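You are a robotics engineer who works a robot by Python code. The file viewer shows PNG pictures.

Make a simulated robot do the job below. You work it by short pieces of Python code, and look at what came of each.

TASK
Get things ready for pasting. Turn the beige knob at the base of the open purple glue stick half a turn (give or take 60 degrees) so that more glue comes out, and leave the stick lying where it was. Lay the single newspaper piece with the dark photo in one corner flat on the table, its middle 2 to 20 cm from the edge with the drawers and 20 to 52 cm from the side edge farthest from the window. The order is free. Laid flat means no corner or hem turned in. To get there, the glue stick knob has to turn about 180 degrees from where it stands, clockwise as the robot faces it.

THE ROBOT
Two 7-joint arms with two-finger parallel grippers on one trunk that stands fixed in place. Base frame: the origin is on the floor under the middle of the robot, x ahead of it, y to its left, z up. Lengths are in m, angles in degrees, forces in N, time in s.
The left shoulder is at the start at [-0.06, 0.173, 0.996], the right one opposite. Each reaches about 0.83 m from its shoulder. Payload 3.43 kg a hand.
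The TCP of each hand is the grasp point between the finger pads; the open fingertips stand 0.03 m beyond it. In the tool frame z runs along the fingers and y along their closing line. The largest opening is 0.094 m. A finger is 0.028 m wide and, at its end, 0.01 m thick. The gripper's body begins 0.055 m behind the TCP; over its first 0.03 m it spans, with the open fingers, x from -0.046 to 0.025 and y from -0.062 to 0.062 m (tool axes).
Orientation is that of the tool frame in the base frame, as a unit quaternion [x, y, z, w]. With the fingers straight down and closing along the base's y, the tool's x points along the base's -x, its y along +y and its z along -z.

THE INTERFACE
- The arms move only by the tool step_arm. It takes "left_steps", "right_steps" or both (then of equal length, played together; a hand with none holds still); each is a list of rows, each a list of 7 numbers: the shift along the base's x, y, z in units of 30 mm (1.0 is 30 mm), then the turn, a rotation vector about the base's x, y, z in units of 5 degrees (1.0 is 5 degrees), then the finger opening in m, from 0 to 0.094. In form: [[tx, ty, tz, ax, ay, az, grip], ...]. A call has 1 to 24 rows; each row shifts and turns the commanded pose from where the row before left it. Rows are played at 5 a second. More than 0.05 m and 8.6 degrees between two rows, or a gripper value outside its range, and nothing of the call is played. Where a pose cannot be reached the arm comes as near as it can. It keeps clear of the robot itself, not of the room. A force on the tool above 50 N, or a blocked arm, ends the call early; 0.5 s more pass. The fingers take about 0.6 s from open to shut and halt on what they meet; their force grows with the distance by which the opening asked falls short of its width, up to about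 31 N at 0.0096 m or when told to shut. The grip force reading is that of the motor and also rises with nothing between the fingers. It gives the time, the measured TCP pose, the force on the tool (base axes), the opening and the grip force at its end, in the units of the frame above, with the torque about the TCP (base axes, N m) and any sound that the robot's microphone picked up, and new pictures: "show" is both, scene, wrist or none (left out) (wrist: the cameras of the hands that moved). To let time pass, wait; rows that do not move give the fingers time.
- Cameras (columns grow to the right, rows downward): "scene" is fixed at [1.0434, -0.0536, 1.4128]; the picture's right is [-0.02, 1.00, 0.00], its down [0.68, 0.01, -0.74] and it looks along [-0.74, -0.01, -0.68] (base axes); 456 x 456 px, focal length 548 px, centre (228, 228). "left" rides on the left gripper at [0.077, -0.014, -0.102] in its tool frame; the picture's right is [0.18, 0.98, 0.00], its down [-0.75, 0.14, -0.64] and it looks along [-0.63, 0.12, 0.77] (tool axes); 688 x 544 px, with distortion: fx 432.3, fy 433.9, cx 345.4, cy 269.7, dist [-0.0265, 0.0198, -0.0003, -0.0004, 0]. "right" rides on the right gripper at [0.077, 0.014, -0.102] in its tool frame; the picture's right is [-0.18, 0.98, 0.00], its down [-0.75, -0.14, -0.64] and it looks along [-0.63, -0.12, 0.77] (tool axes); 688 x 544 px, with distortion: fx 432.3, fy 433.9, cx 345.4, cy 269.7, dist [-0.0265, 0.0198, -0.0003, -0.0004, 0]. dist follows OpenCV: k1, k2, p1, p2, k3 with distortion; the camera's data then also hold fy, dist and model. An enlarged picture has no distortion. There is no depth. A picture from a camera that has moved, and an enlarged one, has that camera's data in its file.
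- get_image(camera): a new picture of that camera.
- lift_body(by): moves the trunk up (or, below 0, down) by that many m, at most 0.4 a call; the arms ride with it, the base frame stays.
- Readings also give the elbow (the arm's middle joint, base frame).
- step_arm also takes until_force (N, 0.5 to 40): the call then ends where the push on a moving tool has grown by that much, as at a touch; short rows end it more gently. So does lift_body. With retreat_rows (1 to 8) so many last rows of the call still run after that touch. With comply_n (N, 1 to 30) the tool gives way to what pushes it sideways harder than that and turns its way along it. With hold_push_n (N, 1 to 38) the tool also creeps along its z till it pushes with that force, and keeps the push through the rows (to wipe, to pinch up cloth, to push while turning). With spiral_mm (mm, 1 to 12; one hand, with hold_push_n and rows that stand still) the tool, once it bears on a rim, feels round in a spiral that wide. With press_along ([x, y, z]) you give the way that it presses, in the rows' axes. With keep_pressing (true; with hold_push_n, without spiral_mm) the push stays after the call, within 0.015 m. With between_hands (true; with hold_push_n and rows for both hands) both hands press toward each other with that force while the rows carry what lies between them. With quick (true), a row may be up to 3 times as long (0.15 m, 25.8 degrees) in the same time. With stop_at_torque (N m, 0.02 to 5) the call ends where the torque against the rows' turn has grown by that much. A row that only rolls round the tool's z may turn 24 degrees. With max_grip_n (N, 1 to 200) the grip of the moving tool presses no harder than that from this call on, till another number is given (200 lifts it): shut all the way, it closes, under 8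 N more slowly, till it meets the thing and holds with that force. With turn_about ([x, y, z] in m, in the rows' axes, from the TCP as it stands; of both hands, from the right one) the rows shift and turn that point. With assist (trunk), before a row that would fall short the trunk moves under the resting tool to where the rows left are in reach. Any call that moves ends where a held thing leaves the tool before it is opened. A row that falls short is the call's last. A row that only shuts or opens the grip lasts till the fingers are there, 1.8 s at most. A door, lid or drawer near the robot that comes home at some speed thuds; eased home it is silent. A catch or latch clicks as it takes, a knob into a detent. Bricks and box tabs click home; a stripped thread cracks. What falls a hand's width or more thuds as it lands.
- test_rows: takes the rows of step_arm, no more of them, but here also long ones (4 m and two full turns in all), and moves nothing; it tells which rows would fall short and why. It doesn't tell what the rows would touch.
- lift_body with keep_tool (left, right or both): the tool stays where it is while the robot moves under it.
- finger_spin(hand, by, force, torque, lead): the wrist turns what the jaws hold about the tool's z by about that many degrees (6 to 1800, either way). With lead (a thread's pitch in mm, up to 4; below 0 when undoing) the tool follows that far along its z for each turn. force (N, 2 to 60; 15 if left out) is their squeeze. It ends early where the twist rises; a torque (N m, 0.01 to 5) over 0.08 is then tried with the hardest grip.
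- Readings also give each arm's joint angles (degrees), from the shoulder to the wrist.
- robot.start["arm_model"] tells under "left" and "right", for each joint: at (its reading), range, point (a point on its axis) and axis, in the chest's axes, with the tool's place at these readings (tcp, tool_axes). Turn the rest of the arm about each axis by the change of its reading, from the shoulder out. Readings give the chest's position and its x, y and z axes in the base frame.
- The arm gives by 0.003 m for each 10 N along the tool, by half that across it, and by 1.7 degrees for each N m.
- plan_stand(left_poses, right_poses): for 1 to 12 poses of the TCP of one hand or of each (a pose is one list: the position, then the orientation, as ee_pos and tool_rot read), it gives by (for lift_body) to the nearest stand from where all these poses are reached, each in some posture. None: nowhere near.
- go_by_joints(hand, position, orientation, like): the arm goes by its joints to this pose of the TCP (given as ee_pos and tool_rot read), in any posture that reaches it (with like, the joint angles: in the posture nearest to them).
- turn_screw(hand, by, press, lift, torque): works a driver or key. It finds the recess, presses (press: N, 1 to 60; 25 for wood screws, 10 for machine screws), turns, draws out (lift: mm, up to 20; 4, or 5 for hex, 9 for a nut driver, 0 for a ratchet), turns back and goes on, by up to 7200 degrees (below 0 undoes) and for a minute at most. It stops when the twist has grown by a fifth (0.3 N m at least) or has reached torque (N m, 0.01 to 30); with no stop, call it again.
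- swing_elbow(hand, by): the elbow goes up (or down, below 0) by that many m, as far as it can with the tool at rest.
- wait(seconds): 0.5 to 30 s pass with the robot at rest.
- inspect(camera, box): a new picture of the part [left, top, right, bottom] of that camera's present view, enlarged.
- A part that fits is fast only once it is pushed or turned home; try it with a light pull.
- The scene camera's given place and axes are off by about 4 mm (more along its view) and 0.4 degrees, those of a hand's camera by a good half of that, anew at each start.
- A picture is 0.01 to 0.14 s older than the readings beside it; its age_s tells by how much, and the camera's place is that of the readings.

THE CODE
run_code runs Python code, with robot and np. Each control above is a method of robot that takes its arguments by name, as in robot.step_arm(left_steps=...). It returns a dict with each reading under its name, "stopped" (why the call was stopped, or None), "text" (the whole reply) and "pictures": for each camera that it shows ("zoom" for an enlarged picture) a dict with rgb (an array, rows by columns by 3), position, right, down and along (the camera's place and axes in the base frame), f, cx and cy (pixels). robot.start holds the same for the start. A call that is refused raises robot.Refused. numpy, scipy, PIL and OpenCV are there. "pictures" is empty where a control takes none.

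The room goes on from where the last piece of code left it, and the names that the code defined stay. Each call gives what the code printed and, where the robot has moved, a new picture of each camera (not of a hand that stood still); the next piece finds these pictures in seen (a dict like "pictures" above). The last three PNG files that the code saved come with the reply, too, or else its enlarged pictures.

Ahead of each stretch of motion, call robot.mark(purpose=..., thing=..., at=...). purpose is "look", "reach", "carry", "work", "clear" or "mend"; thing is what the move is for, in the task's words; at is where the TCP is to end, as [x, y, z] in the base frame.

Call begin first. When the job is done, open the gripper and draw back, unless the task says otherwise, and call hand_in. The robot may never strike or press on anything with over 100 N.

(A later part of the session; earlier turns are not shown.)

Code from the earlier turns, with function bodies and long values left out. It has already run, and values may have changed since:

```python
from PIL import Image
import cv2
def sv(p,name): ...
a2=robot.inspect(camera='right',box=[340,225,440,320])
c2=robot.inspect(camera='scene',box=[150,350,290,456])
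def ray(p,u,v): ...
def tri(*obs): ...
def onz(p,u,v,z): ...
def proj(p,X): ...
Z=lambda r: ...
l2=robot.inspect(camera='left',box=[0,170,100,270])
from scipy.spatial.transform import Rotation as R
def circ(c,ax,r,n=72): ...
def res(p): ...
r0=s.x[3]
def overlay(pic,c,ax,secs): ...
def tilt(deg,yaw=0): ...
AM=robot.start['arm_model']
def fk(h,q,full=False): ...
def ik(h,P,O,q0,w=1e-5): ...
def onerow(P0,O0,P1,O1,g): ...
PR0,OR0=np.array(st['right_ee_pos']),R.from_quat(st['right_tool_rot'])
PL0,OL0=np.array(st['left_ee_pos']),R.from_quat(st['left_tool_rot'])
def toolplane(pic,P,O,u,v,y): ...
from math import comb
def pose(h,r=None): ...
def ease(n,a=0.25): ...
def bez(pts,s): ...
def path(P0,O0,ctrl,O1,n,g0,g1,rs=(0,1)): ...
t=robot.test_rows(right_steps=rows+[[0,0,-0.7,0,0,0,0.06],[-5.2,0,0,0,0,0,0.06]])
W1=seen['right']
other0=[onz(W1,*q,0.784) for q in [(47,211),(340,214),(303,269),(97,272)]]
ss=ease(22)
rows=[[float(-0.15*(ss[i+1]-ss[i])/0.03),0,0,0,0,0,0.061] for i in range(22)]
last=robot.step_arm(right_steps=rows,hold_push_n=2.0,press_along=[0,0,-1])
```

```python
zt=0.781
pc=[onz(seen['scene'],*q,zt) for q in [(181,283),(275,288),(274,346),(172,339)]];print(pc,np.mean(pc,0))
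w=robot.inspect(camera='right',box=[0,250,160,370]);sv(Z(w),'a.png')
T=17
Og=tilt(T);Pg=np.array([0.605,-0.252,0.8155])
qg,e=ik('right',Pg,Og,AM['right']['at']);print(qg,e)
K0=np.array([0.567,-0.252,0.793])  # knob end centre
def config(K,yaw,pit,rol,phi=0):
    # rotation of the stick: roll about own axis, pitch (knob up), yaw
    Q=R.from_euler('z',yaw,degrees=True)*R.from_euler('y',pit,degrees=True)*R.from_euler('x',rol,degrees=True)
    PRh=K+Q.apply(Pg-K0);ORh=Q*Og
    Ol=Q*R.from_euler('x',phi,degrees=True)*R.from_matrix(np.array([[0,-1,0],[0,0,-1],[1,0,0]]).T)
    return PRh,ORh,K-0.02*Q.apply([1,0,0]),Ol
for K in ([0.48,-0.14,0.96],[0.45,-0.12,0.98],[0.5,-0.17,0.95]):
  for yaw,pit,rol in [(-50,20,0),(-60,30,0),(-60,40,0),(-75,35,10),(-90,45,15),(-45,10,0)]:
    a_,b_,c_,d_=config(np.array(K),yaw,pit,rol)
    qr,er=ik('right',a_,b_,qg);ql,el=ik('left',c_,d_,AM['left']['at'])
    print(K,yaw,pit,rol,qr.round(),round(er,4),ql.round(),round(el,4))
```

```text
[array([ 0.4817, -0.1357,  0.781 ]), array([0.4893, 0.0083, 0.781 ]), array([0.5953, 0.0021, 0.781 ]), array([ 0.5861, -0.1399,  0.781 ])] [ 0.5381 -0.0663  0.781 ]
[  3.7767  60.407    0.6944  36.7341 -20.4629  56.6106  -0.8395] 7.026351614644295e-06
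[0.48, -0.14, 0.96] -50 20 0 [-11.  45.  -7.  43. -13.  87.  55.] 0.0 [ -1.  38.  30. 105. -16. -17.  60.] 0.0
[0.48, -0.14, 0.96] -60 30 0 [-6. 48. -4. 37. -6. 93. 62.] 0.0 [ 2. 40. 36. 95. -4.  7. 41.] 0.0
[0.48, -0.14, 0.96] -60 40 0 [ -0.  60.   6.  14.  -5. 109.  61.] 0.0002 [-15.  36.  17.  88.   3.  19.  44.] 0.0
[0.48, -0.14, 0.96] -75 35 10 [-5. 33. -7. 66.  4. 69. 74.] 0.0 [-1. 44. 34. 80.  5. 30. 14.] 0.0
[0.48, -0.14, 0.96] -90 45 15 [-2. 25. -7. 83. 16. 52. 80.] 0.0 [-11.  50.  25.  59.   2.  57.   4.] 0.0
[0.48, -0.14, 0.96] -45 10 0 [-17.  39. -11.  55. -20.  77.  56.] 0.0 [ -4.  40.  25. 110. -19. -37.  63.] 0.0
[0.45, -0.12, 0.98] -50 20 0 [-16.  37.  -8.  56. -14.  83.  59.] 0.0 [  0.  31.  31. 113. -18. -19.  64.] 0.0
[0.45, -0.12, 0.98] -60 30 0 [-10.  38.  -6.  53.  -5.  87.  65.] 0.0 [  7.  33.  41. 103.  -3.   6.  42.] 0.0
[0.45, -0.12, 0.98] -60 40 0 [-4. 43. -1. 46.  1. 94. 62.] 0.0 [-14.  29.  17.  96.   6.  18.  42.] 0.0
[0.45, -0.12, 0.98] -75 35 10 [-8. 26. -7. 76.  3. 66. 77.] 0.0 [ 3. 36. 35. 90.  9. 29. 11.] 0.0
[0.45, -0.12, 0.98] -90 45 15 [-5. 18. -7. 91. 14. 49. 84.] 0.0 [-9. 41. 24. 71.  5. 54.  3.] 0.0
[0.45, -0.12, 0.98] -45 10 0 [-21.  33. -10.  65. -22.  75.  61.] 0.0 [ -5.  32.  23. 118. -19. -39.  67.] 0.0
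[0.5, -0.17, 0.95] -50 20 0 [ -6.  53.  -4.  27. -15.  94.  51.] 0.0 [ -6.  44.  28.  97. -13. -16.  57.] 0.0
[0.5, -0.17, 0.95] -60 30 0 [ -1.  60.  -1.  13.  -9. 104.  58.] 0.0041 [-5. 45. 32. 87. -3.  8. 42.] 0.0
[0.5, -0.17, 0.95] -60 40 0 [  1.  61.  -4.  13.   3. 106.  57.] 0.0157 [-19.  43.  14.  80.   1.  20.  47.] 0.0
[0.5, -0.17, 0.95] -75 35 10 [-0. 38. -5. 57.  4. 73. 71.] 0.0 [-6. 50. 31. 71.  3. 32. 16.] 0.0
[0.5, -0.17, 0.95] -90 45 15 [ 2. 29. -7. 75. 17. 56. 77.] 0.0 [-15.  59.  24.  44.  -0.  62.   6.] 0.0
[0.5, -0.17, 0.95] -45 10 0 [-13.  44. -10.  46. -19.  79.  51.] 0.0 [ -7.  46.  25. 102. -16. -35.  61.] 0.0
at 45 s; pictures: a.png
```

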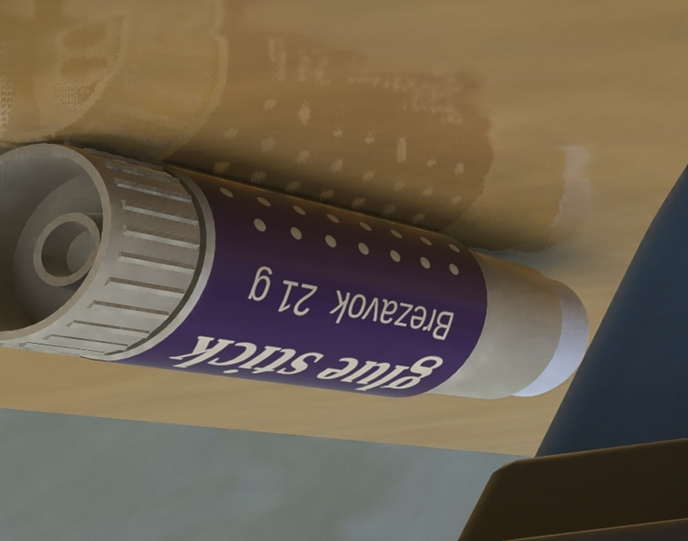

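```python
print(tri((Z(w),42,240),(Z(a2),315,116),(Z(l2),145,125)))
P0,O0=pose('right')
rows=path(P0,O0,[[0.506,-0.067,0.90],[0.59,-0.252,0.93],[0.601,-0.252,0.835]],Og,16,0.061,0.061,rs=(0.1,0.9))
t=robot.test_rows(right_steps=rows+[[0.15,0,-0.7,0,0,0,0.061]]);print(t['text'])
if 'every row' in t['text']:
    robot.mark(purpose='reach',thing='purple glue stick',at=[0.605,-0.252,0.815])
    last=robot.step_arm(right_steps=rows);print(last['text'])
```

```text
(array([ 0.5708, -0.2517,  0.7916]), [0.0017871336593417743, 0.0010640560349674864, 0.002603289396310889])
max step 0.025925707477468786 1.8773700161288858
every row is in reach
time_s: 51.8
left_ee_pos: [0.3604, 0.0496, 1.0844]
left_tool_rot: [0.0, 1.0, 0.001, 0.0]
left_force: [0.3, -0.2, 0.2]
left_ft_torque: [0.0, -0.01, 0.01]
left_opening: 0.0939
left_gripper_force: 0.0
left_joint angles: [-31.2, 19.6, 1.8, 77.7, -22.1, 86.7, 33.4]
left_elbow: [0.1035, 0.2046, 1.2733]
right_ee_pos: [0.6001, -0.2512, 0.8351]
right_tool_rot: [-0.001, 0.989, 0.001, 0.15]
right_force: [0.3, 0.4, 0.2]
right_ft_torque: [0.01, 0.04, -0.03]
right_opening: 0.0607
right_gripper_force: 0.1
right_joint angles: [2.7, 56.5, -1.1, 41.4, -18.9, 55.7, -0.8]
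right_elbow: [0.2436, -0.2379, 1.0882]
right joints allow a turn about the tool's z of: [190.0, -180.0]
trunk travel left (down, up): [-0.273, 0.062]
chest position: [-0.0902, -0.0001, 0.9996]
chest axes: [[0.9889, 0.0, -0.1486], [0.0, 1.0, 0.0], [0.1486, 0.0, 0.9889]]
at 52 s; pictures: scene, right
```

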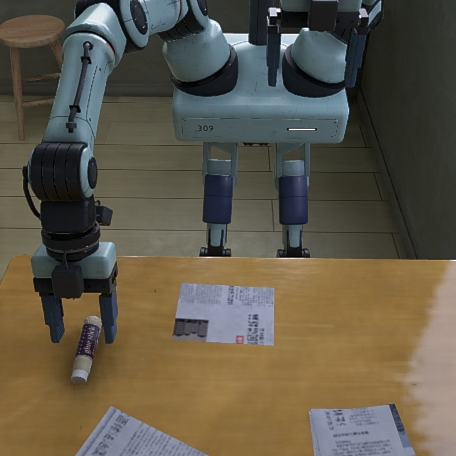

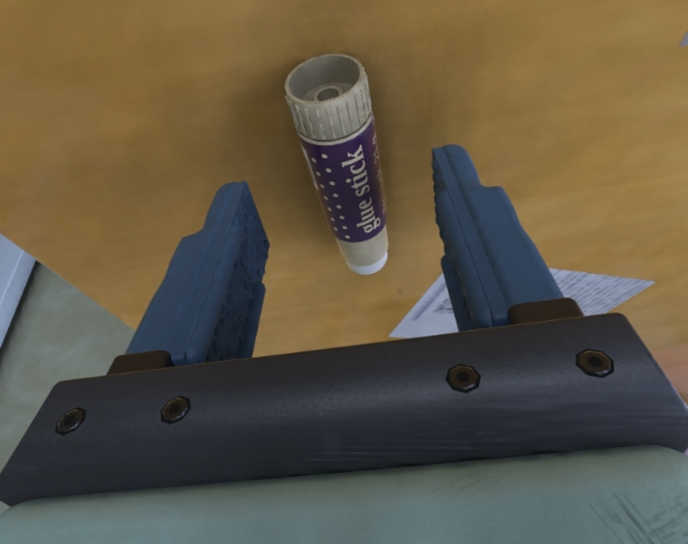

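```python
g1=robot.inspect(camera='right',box=[190,40,500,290]);sv(Z(g1),'a.png')
g2=robot.inspect(camera='scene',box=[40,300,130,390]);sv(Z(g2),'b.png')
W2=seen['right']
print(onz(W2,324,78,0.793),onz(W2,367,258,0.793))
P0,O0=pose('right')
for q,y in [((433,150),0.0303),((245,182),-0.0303)]:
    X=P0+O0.apply([0.014,y,0.03]);print(q,proj(W2,X),onz(W2,*q,X[2]),X)
print(tri((W2,324,78),(Z(w),42,240)))
```

```text
[ 0.57   -0.2504  0.793 ] [ 0.6662 -0.2503  0.793 ]
(433, 150) [430.365 148.177] [ 0.5965 -0.22    0.8023] [ 0.5956 -0.2209  0.8023]
(245, 182) [251.9938 179.1582] [ 0.5964 -0.2842  0.8022] [ 0.5957 -0.2815  0.8022]
(array([ 0.5716, -0.2506,  0.7906]), [0.000137931475289576, 0.00013793147528952146])
at 55 s; pictures: a.png, b.png
```

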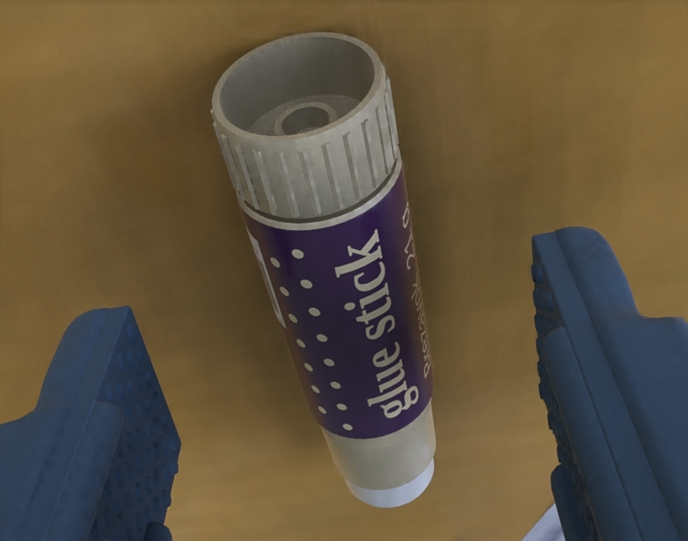

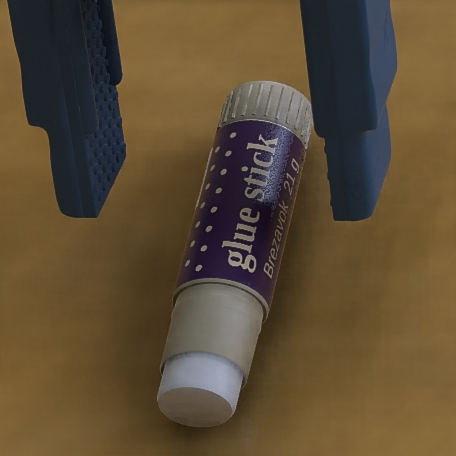

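```python
K0=np.array([0.570,-0.2503,0.7925]);Pg=np.array([0.608,-0.2503,0.8157])
rows=path(np.array([0.601,-0.252,0.835]),Og,[Pg],Og,5,0.061,0.04)
robot.mark(purpose='reach',thing='purple glue stick',at=[float(x) for x in Pg])
last=robot.step_arm(right_steps=rows,until_force=4);print(last['stopped'],last['right_ee_pos'],last['right_force'])
if not last['stopped']:
    last=robot.step_arm(right_steps=[[0,0,0,0,0,0,0.0]],max_grip_n=20);print(last['text'])
```

```text
max step 0.005421180376624773 0.0
None [0.6064, -0.2492, 0.8151] [1.3, 0.4, 0.1]
time_s: 57.9
left_ee_pos: [0.3604, 0.0496, 1.0844]
left_tool_rot: [0.0, 1.0, 0.001, 0.0]
left_force: [-0.8, -0.2, -0.8]
left_mean force: [-0.21, -0.18, 0.0]
left_ft_torque: [-0.03, -0.03, 0.01]
left_opening: 0.0939
left_gripper_force: 0.1
left_joint angles: [-31.2, 19.6, 1.8, 77.7, -22.1, 86.7, 33.4]
left_elbow: [0.1035, 0.2046, 1.2733]
right_ee_pos: [0.6065, -0.2493, 0.8149]
right_tool_rot: [-0.001, 0.989, 0.001, 0.146]
right_force: [0.7, -0.8, -0.1]
right_mean force: [-0.11, 0.01, -0.05]
right_ft_torque: [-0.01, -0.03, 0.0]
right_opening: 0.0236
right_gripper_force: 18.3
right_joint angles: [3.2, 61.4, -0.9, 34.8, -18.5, 57.6, -1.8]
right_elbow: [0.252, -0.2306, 1.0606]
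right joints allow a turn about the tool's z of: [180.0, -180.0]
trunk travel left (down, up): [-0.273, 0.062]
chest position: [-0.0902, -0.0001, 0.9996]
chest axes: [[0.9889, 0.0, -0.1486], [0.0, 1.0, 0.0], [0.1486, 0.0, 0.9889]]
at 58 s; pictures: scene, right
```

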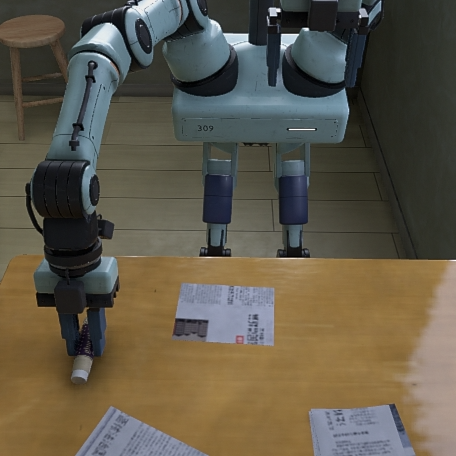

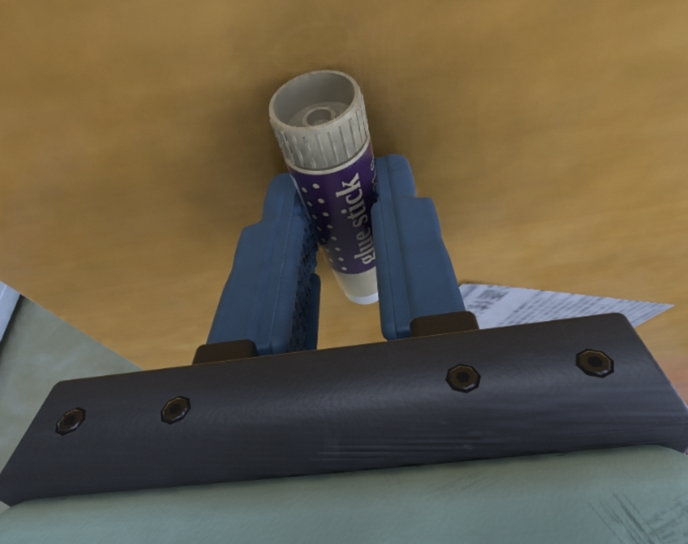

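```python
Pg,Og=pose('right');G0=seen['right']
gz0=robot.inspect(camera='right',box=[190,50,510,310])
K0=np.array([0.570,Pg[1],0.7925]);print(onz(G0,315,99,0.7925))
Kt=Og.inv().apply(K0-Pg);At=Og.inv().apply([1,0,0]);print(Kt,At)
Kw=np.array([0.48,-0.14,0.96])
PRw,ORw,PLw,OLw=config(Kw,-75,35,10)
aw=OLw.apply([0,0,1]);print(PRw,ORw.as_matrix(),PLw,OLw.as_matrix())
PLpre=PLw-0.035*aw
n=20
rr=path(Pg,Og,[Pg+[-0.015,0,0.08],PRw+[0.03,-0.03,-0.02],PRw],ORw,n,0,0,rs=(0.12,1))
rl=path(PL0,OL0,[PLpre-0.09*aw,PLpre],OLw,n,0.094,0.045)
print(robot.test_rows(right_steps=rr,left_steps=rl)['text'])
z=[0,0,0,0,0,0,0]
ex=[list(aw*0.035/0.03)+[0,0,0,0.045]]+[[0,0,0]+list(aw*64/5)+[0.024]]*3
print(robot.test_rows(right_steps=rr+[z]*4,left_steps=rl+ex)['text'])
```

```text
[ 0.5701 -0.2496  0.7925]
[0.0414 0.     0.0109] [-0.9573 -0.0023  0.2889]
[ 0.4873 -0.1821  0.9571] [[-0.1984  0.9765  0.0841]
 [ 0.9279  0.1595  0.3371]
 [ 0.3158  0.1449 -0.9377]] [ 0.4758 -0.1242  0.9715] [[-0.977   0.0215  0.212 ]
 [-0.1587  0.5906 -0.7912]
 [-0.1422 -0.8067 -0.5736]]
max step 0.015041017137059286 6.432665459959358
max step 0.015192195057636967 3.6880424852654614
every row is in reach
every row is in reach
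at 61 s; pictures: scene, 067_zoom.png
```

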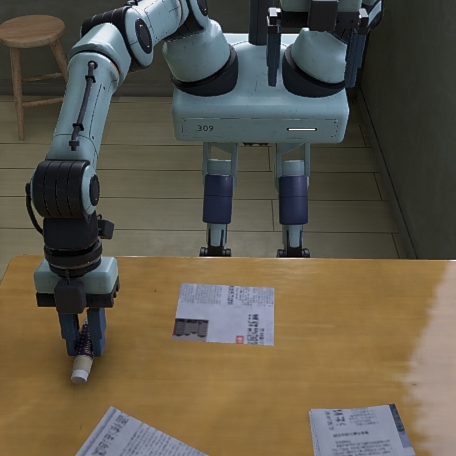

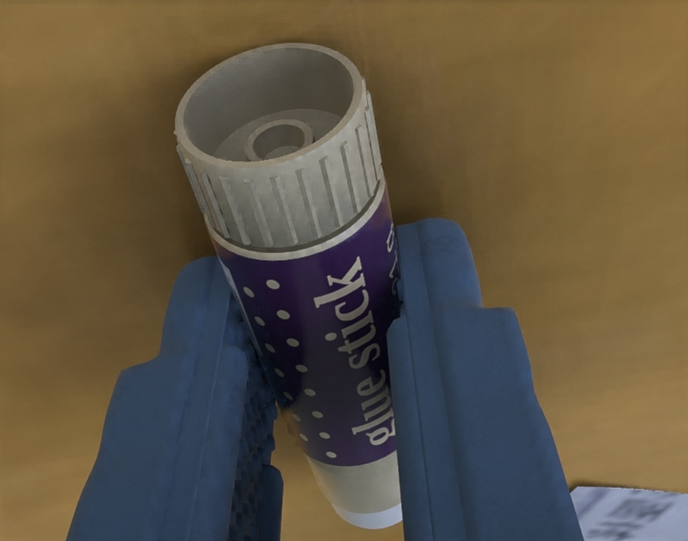

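```python
def play(P,O,rows):
    out=[]
    for r in rows:
        P=P+np.array(r[:3])*.03;O=R.from_rotvec(np.radians(np.array(r[3:6])*5))*O;out.append((P,O))
    return out
n=17
rr=path(Pg,Og,[Pg+[-0.015,0,0.08],PRw+[0.03,-0.03,-0.02],PRw],ORw,n,0,0,rs=(0.12,1))
rl=path(PL0,OL0,[PLpre-0.09*aw,PLpre],OLw,n,0.094,0.045)
hp=np.array([[x,y,z] for x in(-.025,.025) for y in(-.055,0,.055) for z in(-.055,-.085,-.12)]+[[x,y,z] for x in(-.014,.014) for y in(-.04,.04) for z in(.03,0,-.03)]+[[.085,0,-.11]])
d=[np.min(np.linalg.norm(pl+ol.apply(hp)-(pr+orr.apply([.085,.014,-.11])),axis=1)) for (pr,orr),(pl,ol) in zip(play(Pg,Og,rr),play(PL0,OL0,rl))]
print(np.round(d,3))
if min(d)>0.055:
    robot.mark(purpose='carry',thing='purple glue stick',at=[float(x) for x in PRw])
    last=robot.step_arm(right_steps=rr,left_steps=rl);print(last['text'])
```

```text
max step 0.01772337418874698 7.559123005943019
max step 0.01794571182534447 4.333874809874157
[0.312 0.302 0.285 0.259 0.223 0.188 0.156 0.126 0.099 0.077 0.062 0.057
 0.056 0.058 0.061 0.06  0.06 ]
time_s: 65.2
left_ee_pos: [0.467, -0.0955, 0.9924]
left_tool_rot: [-0.038, 0.887, -0.45, 0.1]
left_force: [0.4, 0.1, 0.2]
left_ft_torque: [-0.01, -0.01, -0.03]
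left_opening: 0.0448
left_gripper_force: 0.1
left_joint angles: [-4.0, 36.3, 23.6, 83.7, 21.0, 34.1, 2.1]
left_elbow: [0.1894, 0.2298, 1.1983]
right_ee_pos: [0.4876, -0.1826, 0.9571]
right_tool_rot: [0.629, 0.758, 0.158, -0.074]
right_force: [0.2, -0.3, -0.4]
right_ft_torque: [-0.01, -0.02, 0.04]
right_opening: 0.0236
right_gripper_force: 17.8
right_joint angles: [-5.2, 32.2, -7.7, 66.7, 4.5, 68.3, 73.5]
right_elbow: [0.1755, -0.2476, 1.2062]
left joints allow a turn about the tool's z of: [230.0, -190.0]
right joints allow a turn about the tool's z of: [110.0, -270.0]
trunk travel left (down, up): [-0.273, 0.062]
chest position: [-0.0901, -0.0001, 0.9996]
chest axes: [[0.9889, 0.0, -0.1486], [0.0, 1.0, 0.0], [0.1486, 0.0, 0.9889]]
at 65 s; pictures: scene, right, left
```

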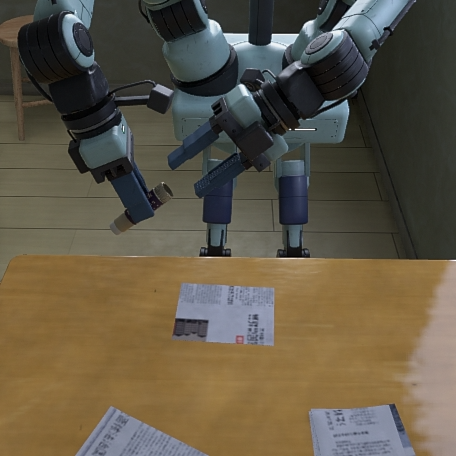

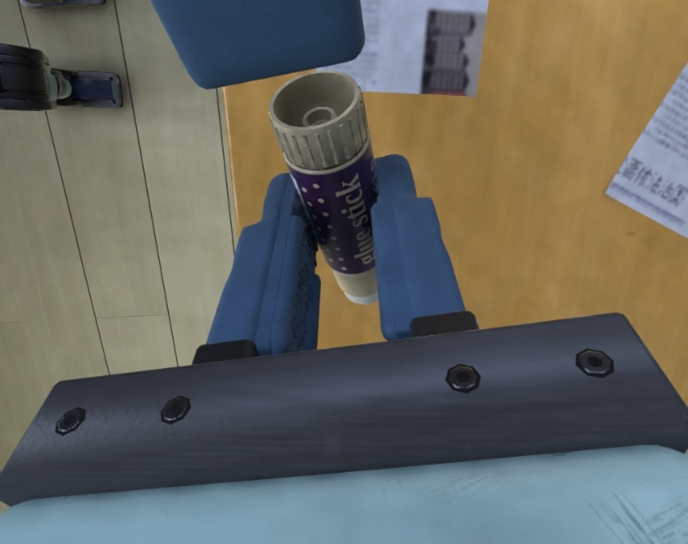

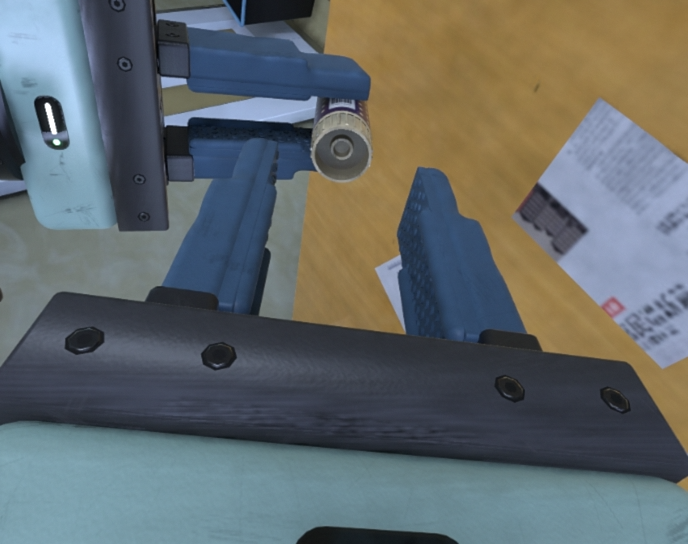

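```python
M=dict(seen)
m1=robot.inspect(camera='scene',box=[100,165,180,245]);sv(Z(m1),'a.png')
m2=robot.inspect(camera='left',box=[240,80,460,250]);sv(Z(m2),'b.png')
m3=robot.inspect(camera='scene',box=[110,55,280,225]);sv(Z(m3),'c.png')
Pr,Or=pose('right');Pl,Ol=pose('left')
Kn=Pr+Or.apply(Kt);An=Or.apply(At)
print(Kn,Ol.inv().apply(Kn-Pl),Ol.inv().apply(An))
print(proj(Z(m2),Kn),proj(Z(m1),Kn),proj(M['left'],Kn))
X,e=tri((M['left'],341,154),(M['right'],315,99));print(X,e,Ol.inv().apply(X-Pl))
for y in(-.0224,.0224): print(proj(Z(m2),Pl+Ol.apply([.014,y,.03])),proj(Z(m2),Pl+Ol.apply([-.014,y,.03])))
```

```text
[ 0.4804 -0.1405  0.9597] [-0.0013 -0.      0.0572] [-0.0014 -0.0073  1.    ]
[331.6221 270.9264] [397.0254 151.5087] [346.4722 165.2048]
[ 0.4774 -0.1421  0.9614] [0.0014967402215677024, 0.0014967402215676495] [ 0.0016 -0.0024  0.0568]
[146.2067 218.8344] [122.583  443.0804]
[563.9296 291.9559] [495.5254 500.9738]
at 67 s; pictures: a.png, b.png, c.png
```

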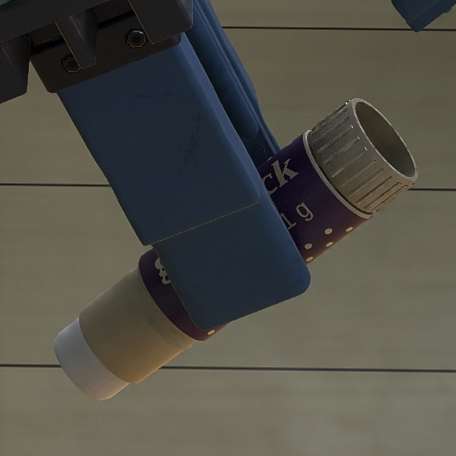

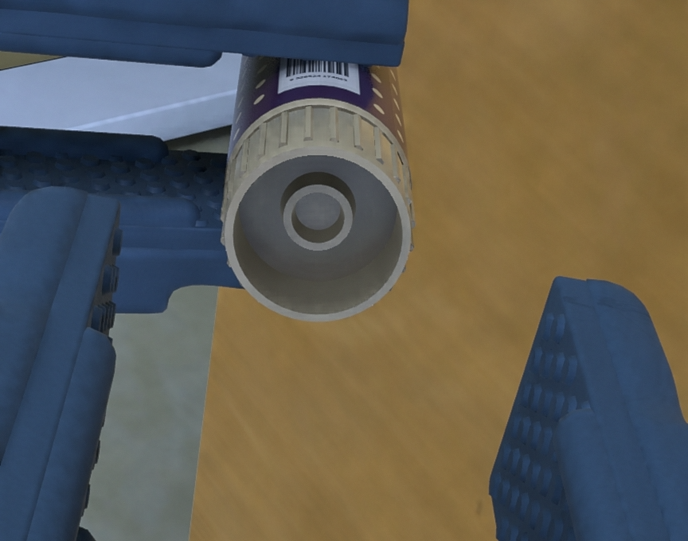

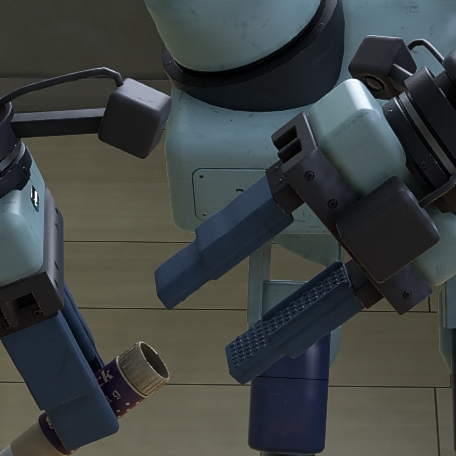

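```python
def drawf(im,pic,P,O,g,col):
    for sg in(-1,1):
        for y in (g/2,g/2+0.01):
            pts=[[.014,sg*y,0.0],[.014,sg*y,.03],[-.014,sg*y,.03],[-.014,sg*y,0.0]]
            Q=np.array([proj(pic,P+O.apply(p)) for p in pts])
            cv2.polylines(im,[(Q*16).astype(np.int32)],False,col,1,cv2.LINE_AA,4)
m4=robot.inspect(camera='right',box=[140,0,500,290])
m5=robot.inspect(camera='left',box=[190,30,500,280])
m6=robot.inspect(camera='scene',box=[105,125,225,245])
for nm,m in zip('abc',(m4,m5,m6)):
    im=overlay(Z(m),Kn,An,[(0,r0),(0.012,r0)])
    drawf(im,Z(m),Pl,Ol,0.0448,(255,0,0));drawf(im,Z(m),Pr,Or,0.0236,(255,255,0))
    Image.fromarray(im).save(nm+'.png')
```

```text
at 67 s; pictures: a.png, b.png, c.png
```

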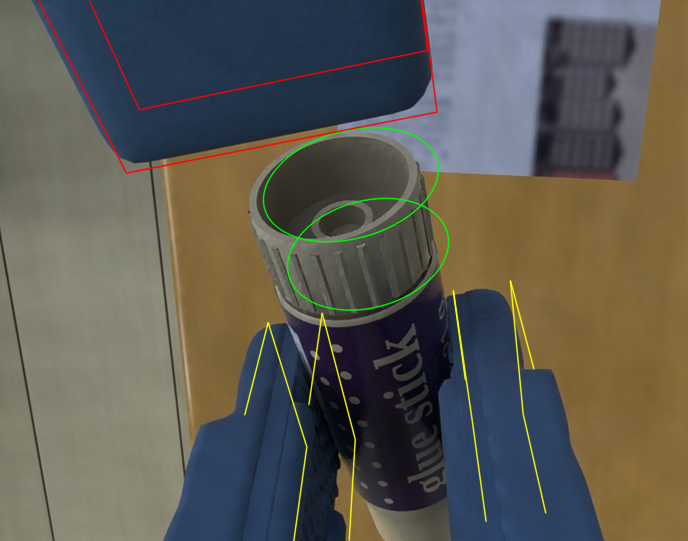

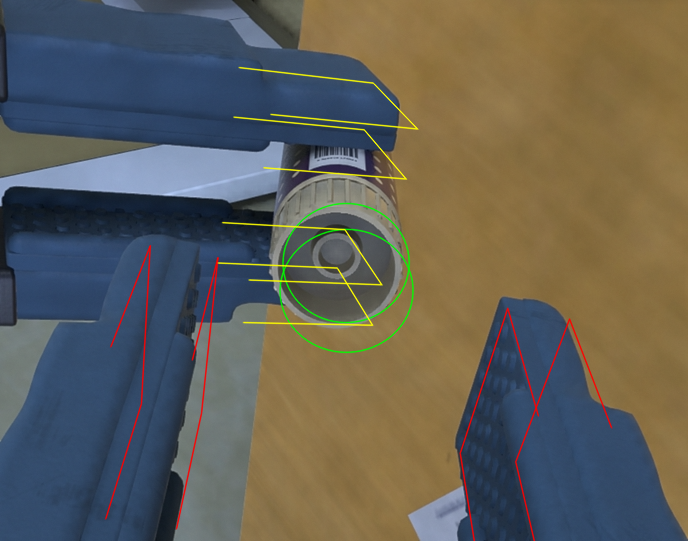

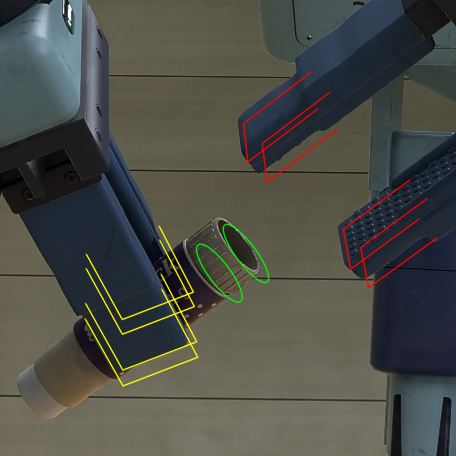

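```python
tgt=Pl+Ol.apply([0,0,0.036])
rows=path(Pl,Ol,[tgt],Ol,7,0.045,0.036)
robot.mark(purpose='reach',thing='beige knob of the glue stick',at=[float(x) for x in tgt])
last=robot.step_arm(left_steps=rows,until_force=4);print(last['text'])
Pr,Or=pose('right');Pl,Ol=pose('left');Kn=Pr+Or.apply(Kt);An=Or.apply(At)
print(Ol.inv().apply(Kn-Pl),Ol.inv().apply(An))
n1=robot.inspect(camera='scene',box=[105,150,200,245]);sv(Z(n1),'a.png')
n2=robot.inspect(camera='left',box=[240,110,460,280]);sv(Z(n2),'b.png')
```

```text
max step 0.0068108108108108825 0.0
time_s: 69.6
left_ee_pos: [0.475, -0.1249, 0.9709]
left_tool_rot: [-0.037, 0.887, -0.45, 0.1]
left_force: [-0.1, -0.6, -0.2]
left_ft_torque: [0.01, 0.0, 0.02]
left_opening: 0.0369
left_gripper_force: 0.1
left_joint angles: [-7.1, 41.2, 22.5, 80.6, 20.0, 31.6, 3.0]
left_elbow: [0.2061, 0.2105, 1.1813]
right_ee_pos: [0.4874, -0.1828, 0.957]
right_tool_rot: [0.629, 0.758, 0.159, -0.074]
right_force: [0.0, 0.1, -0.3]
right_ft_torque: [0.01, 0.0, 0.0]
right_opening: 0.0236
right_gripper_force: 18.5
right_joint angles: [-5.1, 32.2, -7.6, 66.8, 4.6, 68.3, 73.4]
right_elbow: [0.1736, -0.2446, 1.2065]
left joints allow a turn about the tool's z of: [230.0, -190.0]
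trunk travel left (down, up): [-0.273, 0.062]
chest position: [-0.0902, -0.0001, 0.9996]
chest axes: [[0.9889, 0.0, -0.1486], [0.0, 1.0, 0.0], [0.1486, 0.0, 0.9889]]
[-0.001  -0.0002  0.02  ] [-0.0029 -0.0059  1.    ]
at 70 s; pictures: scene, left, a.png, b.png
```

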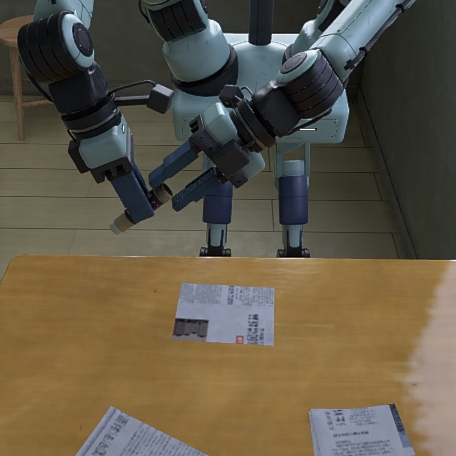

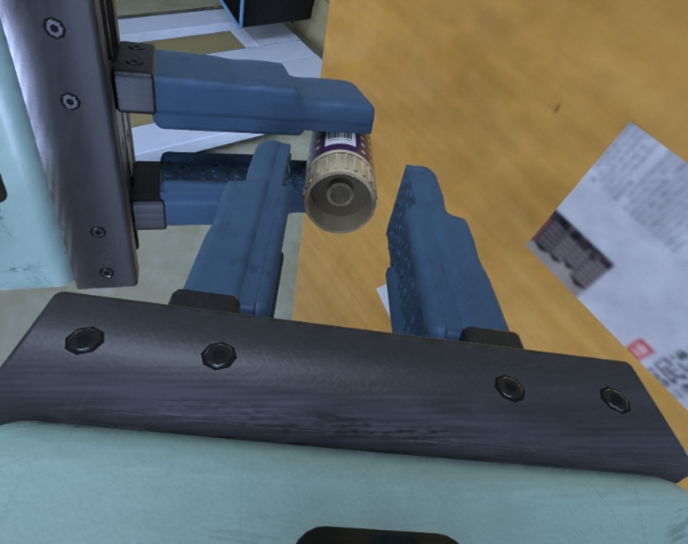

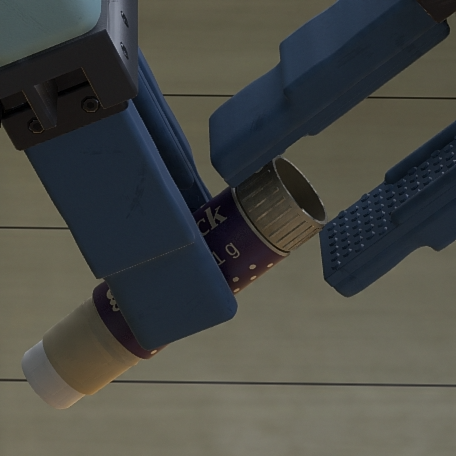

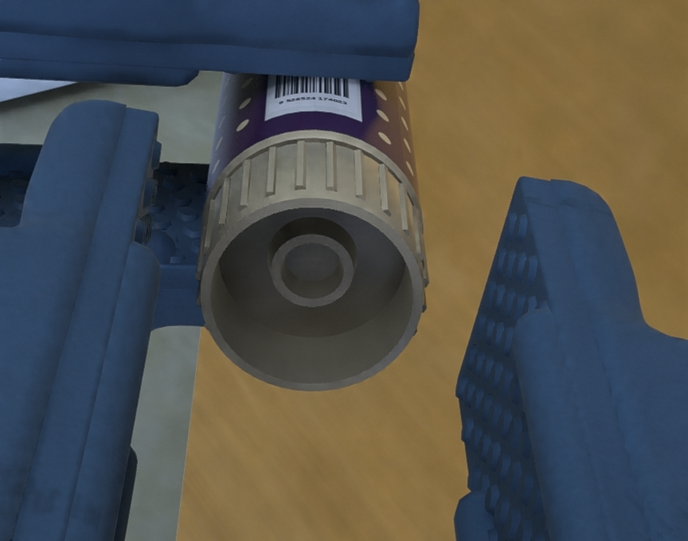

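```python
robot.mark(purpose='work',thing='beige knob of the glue stick',at=[float(x) for x in Pl])
last=robot.step_arm(left_steps=[[0,0,0,0,0,0,0.0]],max_grip_n=14);print(last['text'])
o1=robot.inspect(camera='scene',box=[100,165,180,245]);sv(Z(o1),'a.png')
o2=robot.inspect(camera='left',box=[240,110,460,280]);sv(Z(o2),'b.png')
Pl,Ol=pose('left');zl=Ol.apply([0,0,1]);Ol_start=Ol
ss=ease(24,0.11)
turn=[[0,0,0]+[float(x) for x in zl*180*(ss[i+1]-ss[i])/5]+[0.0] for i in range(24)]
print(np.diff(ss).max()*180,robot.test_rows(left_steps=turn)['text'])
```

```text
time_s: 71.3
left_ee_pos: [0.4753, -0.1242, 0.9727]
left_tool_rot: [-0.037, 0.886, -0.452, 0.099]
left_force: [-0.2, -0.1, 1.3]
left_mean force: [-0.13, 0.01, 0.37]
left_ft_torque: [-0.03, -0.04, -0.04]
left_opening: 0.0241
left_gripper_force: 11.8
left_joint angles: [-7.1, 41.2, 22.6, 80.6, 20.1, 31.6, 2.9]
left_elbow: [0.2061, 0.2105, 1.1813]
right_ee_pos: [0.4874, -0.1827, 0.9573]
right_tool_rot: [0.629, 0.758, 0.158, -0.074]
right_force: [0.3, -0.8, -1.7]
right_mean force: [0.02, 0.02, -0.75]
right_ft_torque: [-0.02, 0.02, 0.02]
right_opening: 0.0236
right_gripper_force: 17.4
right_joint angles: [-5.2, 32.2, -7.7, 66.8, 4.5, 68.3, 73.5]
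right_elbow: [0.1785, -0.2496, 1.2092]
left joints allow a turn about the tool's z of: [230.0, -190.0]
trunk travel left (down, up): [-0.273, 0.062]
chest position: [-0.0902, -0.0001, 0.9996]
chest axes: [[0.9889, 0.0, -0.1486], [0.0, 1.0, 0.0], [0.1486, 0.0, 0.9889]]
8.40764331210192 every row is in reach
at 72 s; pictures: scene, left, a.png, b.png
```

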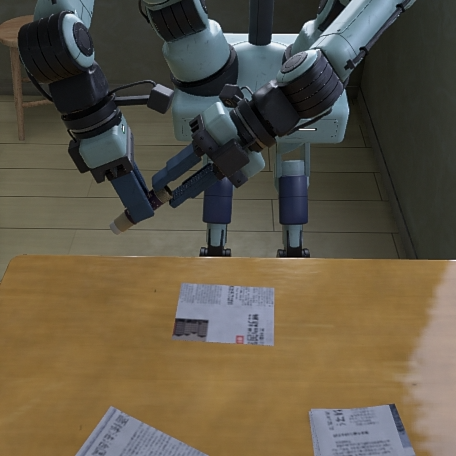

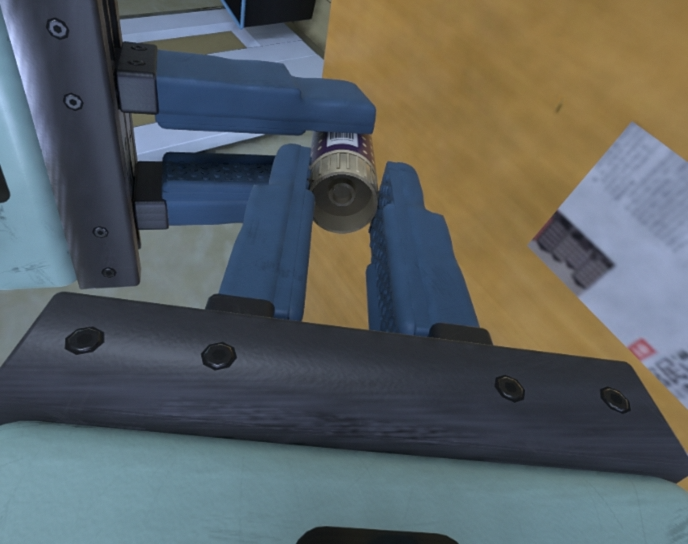

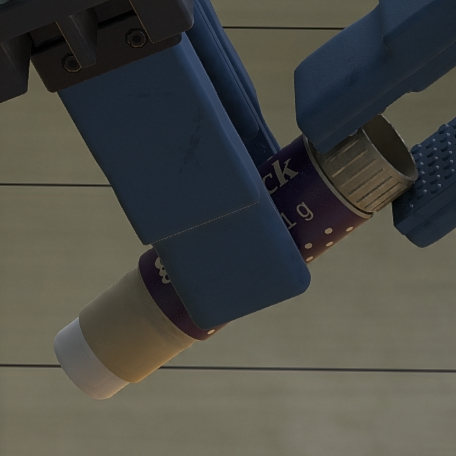

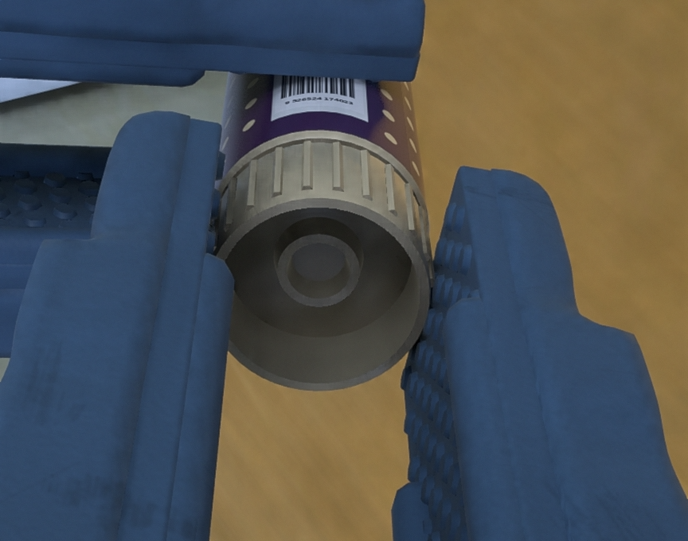

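```python
last=robot.step_arm(left_steps=turn,stop_at_torque=0.35);print(last['text'])
Pl,Ol=pose('left');print(np.degrees((Ol_start.inv()*Ol).as_rotvec()))
p1=robot.inspect(camera='scene',box=[100,165,180,245])
Image.fromarray(np.hstack([Z(o1)['rgb'],Z(p1)['rgb']]).astype('uint8')).save('a.png')
p2=robot.inspect(camera='left',box=[240,110,460,280]);sv(Z(p2),'b.png')
p3=robot.inspect(camera='right',box=[190,50,510,310]);sv(Z(p3),'c.png')
```

```text
time_s: 80.3
left_ee_pos: [0.4757, -0.1241, 0.9702]
left_tool_rot: [0.886, 0.036, 0.098, 0.453]
left_force: [-0.4, -0.2, 1.6]
left_ft_torque: [0.05, -0.02, 0.02]
left_opening: 0.0241
left_gripper_force: 11.6
left_joint angles: [13.1, 55.2, 62.1, 80.4, -37.7, 35.3, -138.0]
left_elbow: [0.2348, 0.2631, 1.0996]
right_ee_pos: [0.4875, -0.1825, 0.9569]
right_tool_rot: [0.629, 0.758, 0.157, -0.071]
right_force: [0.3, 1.4, -1.7]
right_ft_torque: [-0.21, -0.05, -0.06]
right_opening: 0.0236
right_gripper_force: 18.2
right_joint angles: [-5.4, 32.1, -7.8, 66.9, 4.2, 68.1, 73.8]
right_elbow: [0.1734, -0.2482, 1.2105]
left joints allow a turn about the tool's z of: [50.0, -360.0]
trunk travel left (down, up): [-0.273, 0.062]
chest position: [-0.0902, -0.0001, 0.9996]
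chest axes: [[0.9889, 0.0, -0.1486], [0.0, 1.0, 0.0], [0.1486, 0.0, 0.9889]]
[  -0.2473    0.1705 -179.9614]
at 81 s; pictures: scene, left, a.png, b.png, c.png
```

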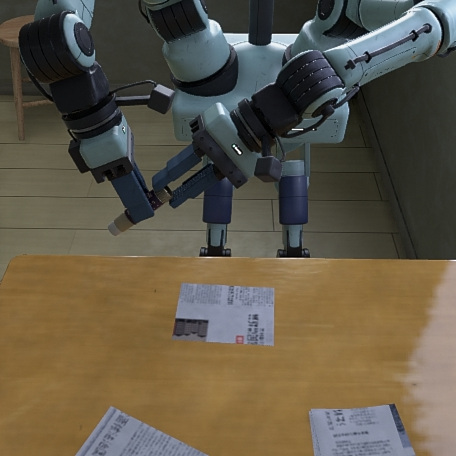

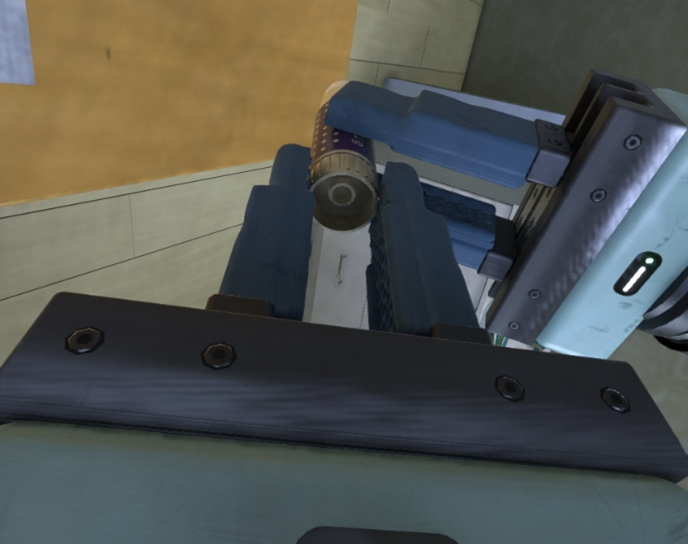

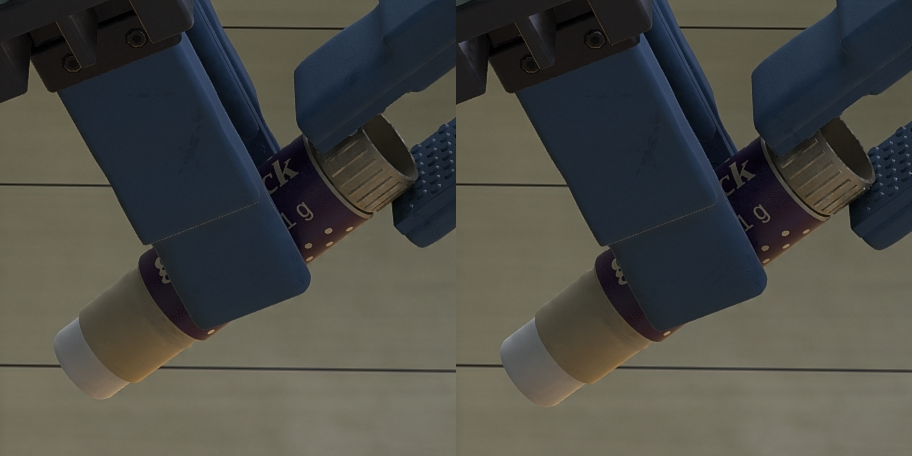

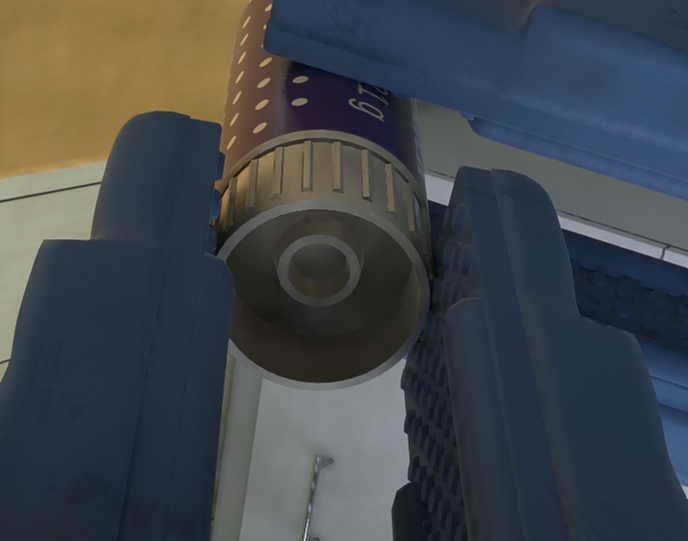

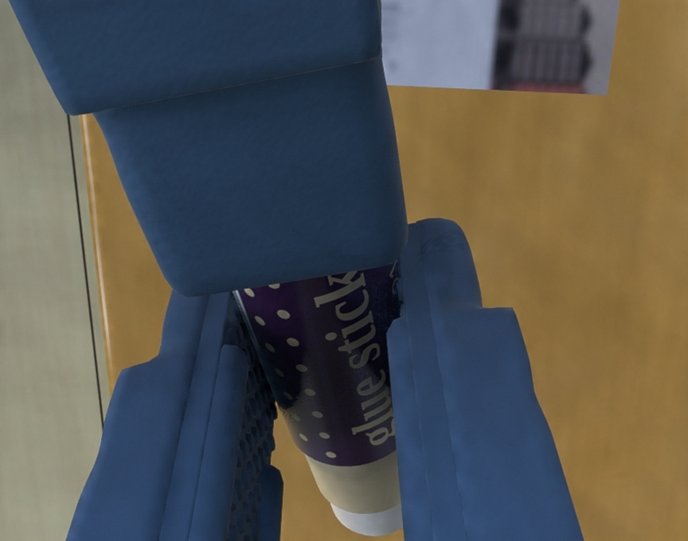

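```python
print('wall',onz(seen['scene'],412,250,0.0))
Pl,Ol=pose('left');Pr,Or=pose('right')
PLend=np.array([0.42,0.02,1.05])
rl=path(Pl,Ol,[Pl-0.08*aw,PLend],Ol,12,0.045,0.06);rl+=[[0,0,0,0,0,0,0.06]]*9
Pup=Pg+[0,0,0.006]
rr=[[0,0,0,0,0,0,0.0]]*3+path(PRw,ORw,[PRw+[0.03,-0.03,-0.02],Pg+[-0.015,0,0.08],Pup],Og,18,0,0,rs=(0,0.88))
t=robot.test_rows(left_steps=rl,right_steps=rr);print(t['text'])
if 'every row' in t['text']:
    robot.mark(purpose='clear',thing='beige knob of the glue stick',at=[float(x) for x in PLend])
    last=robot.step_arm(left_steps=[[0,0,0,0,0,0,0.045]]);print(last['left_opening'],last['right_opening'],last['stopped'])
    if last['left_opening']>0.035:
        robot.mark(purpose='carry',thing='purple glue stick',at=[float(x) for x in Pg])
        last=robot.step_arm(left_steps=rl,right_steps=rr);print(last['text'])
```

```text
wall [-0.3881  0.5939  0.    ]
max step 0.020369724927098258 0.0
max step 0.015945124804517204 7.118113418807485
every row is in reach
0.0449 0.0236 None
time_s: 89.5
left_ee_pos: [0.4194, 0.0199, 1.0506]
left_tool_rot: [0.886, 0.039, 0.1, 0.452]
left_force: [-0.1, 1.1, 0.0]
left_ft_torque: [0.0, -0.04, -0.03]
left_opening: 0.0593
left_gripper_force: 0.2
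left_joint angles: [43.8, 41.3, 83.9, 95.5, -26.1, 44.9, -145.0]
left_elbow: [0.1439, 0.3729, 1.1467]
right_ee_pos: [0.6044, -0.2498, 0.8227]
right_tool_rot: [-0.001, 0.989, -0.001, 0.149]
right_force: [0.1, 0.2, -0.1]
right_ft_torque: [-0.01, 0.02, 0.04]
right_opening: 0.0236
right_gripper_force: 18.3
right_joint angles: [2.7, 60.1, -1.8, 36.4, -18.0, 57.1, -1.7]
right_elbow: [0.2491, -0.23, 1.0688]
left joints allow a turn about the tool's z of: [50.0, -360.0]
right joints allow a turn about the tool's z of: [180.0, -180.0]
trunk travel left (down, up): [-0.273, 0.062]
chest position: [-0.0902, -0.0001, 0.9996]
chest axes: [[0.9889, 0.0, -0.1485], [0.0, 1.0, 0.0], [0.1485, 0.0, 0.9889]]
at 90 s; pictures: scene, right, left
```

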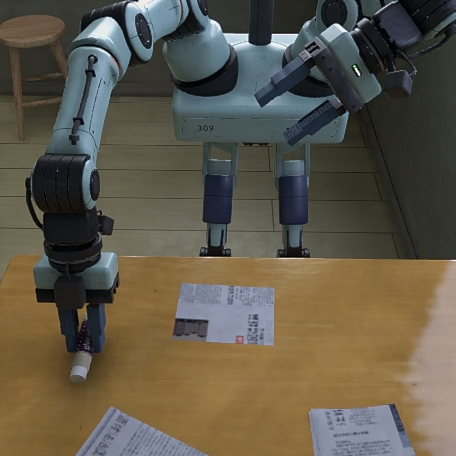

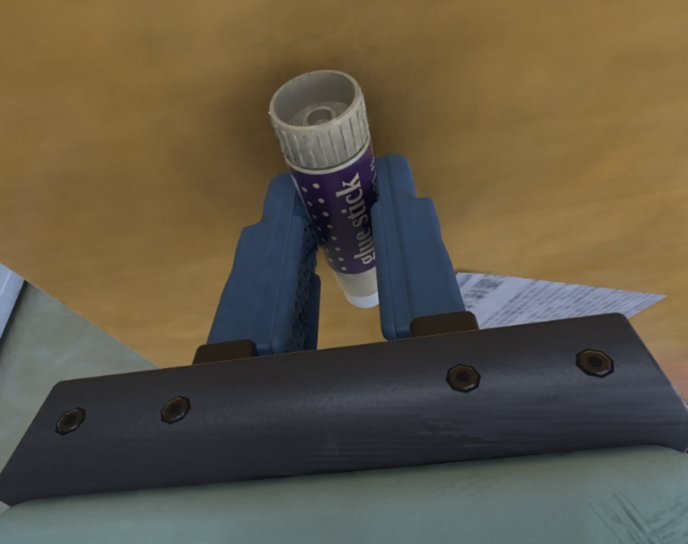

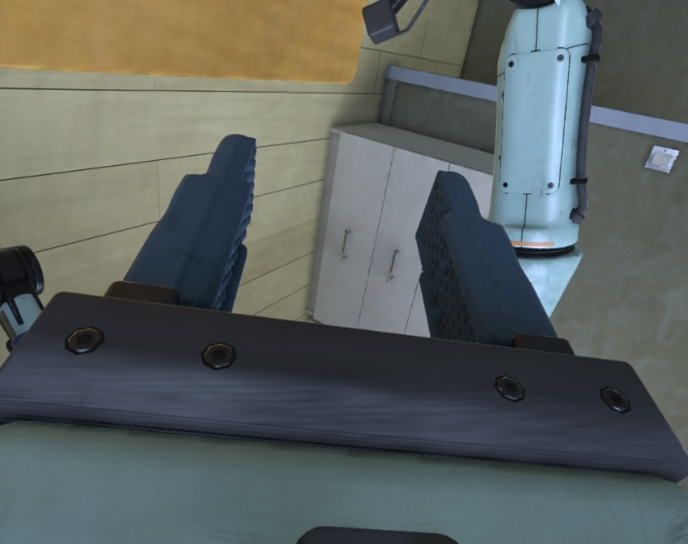

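```python
rows=[[0.03,0,-0.09,0,0,0,0.0]]*2+[[0,0,-0.03,0,0,0,0.0]]*6
last=robot.step_arm(right_steps=rows,until_force=2.0);print(last['stopped'],last['right_ee_pos'],last['right_force'])
if last['right_ee_pos'][2]<Pg[2]+0.0015:
    robot.mark(purpose='clear',thing='purple glue stick',at=[0.50,-0.25,1.0])
    last=robot.step_arm(right_steps=[[0,0,0,0,0,0,g] for g in (0.028,0.04)]);print(last['text'])
```

```text
stopped in row 7 (right hand): the force on the tool changed by as much as was asked; the commanded pose now lies on the row's line, as far along as the tool got [0.6077, -0.2485, 0.8148] [-0.1, -1.0, 0.7]
time_s: 95.2
left_ee_pos: [0.4195, 0.0199, 1.0506]
left_tool_rot: [0.886, 0.039, 0.1, 0.452]
left_force: [0.1, 0.5, 0.1]
left_mean force: [-0.11, 0.04, 0.02]
left_ft_torque: [0.02, 0.02, 0.02]
left_opening: 0.0593
left_gripper_force: 0.1
left_joint angles: [43.8, 41.3, 83.9, 95.4, -26.2, 44.9, -145.0]
left_elbow: [0.1439, 0.3729, 1.1467]
right_ee_pos: [0.6069, -0.2512, 0.8157]
right_tool_rot: [-0.002, 0.989, -0.001, 0.148]
right_force: [0.1, 0.0, -0.2]
right_mean force: [0.02, -0.4, 0.16]
right_ft_torque: [0.01, 0.01, 0.03]
right_opening: 0.0397
right_gripper_force: 0.0
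right_joint angles: [3.0, 61.6, -1.7, 34.6, -17.9, 57.4, -2.1]
right_elbow: [0.2529, -0.2283, 1.0606]
right joints allow a turn about the tool's z of: [180.0, -180.0]
trunk travel left (down, up): [-0.273, 0.062]
chest position: [-0.0902, -0.0001, 0.9996]
chest axes: [[0.9889, 0.0, -0.1486], [0.0, 1.0, 0.0], [0.1486, 0.0, 0.9889]]
at 95 s; pictures: scene, right
```

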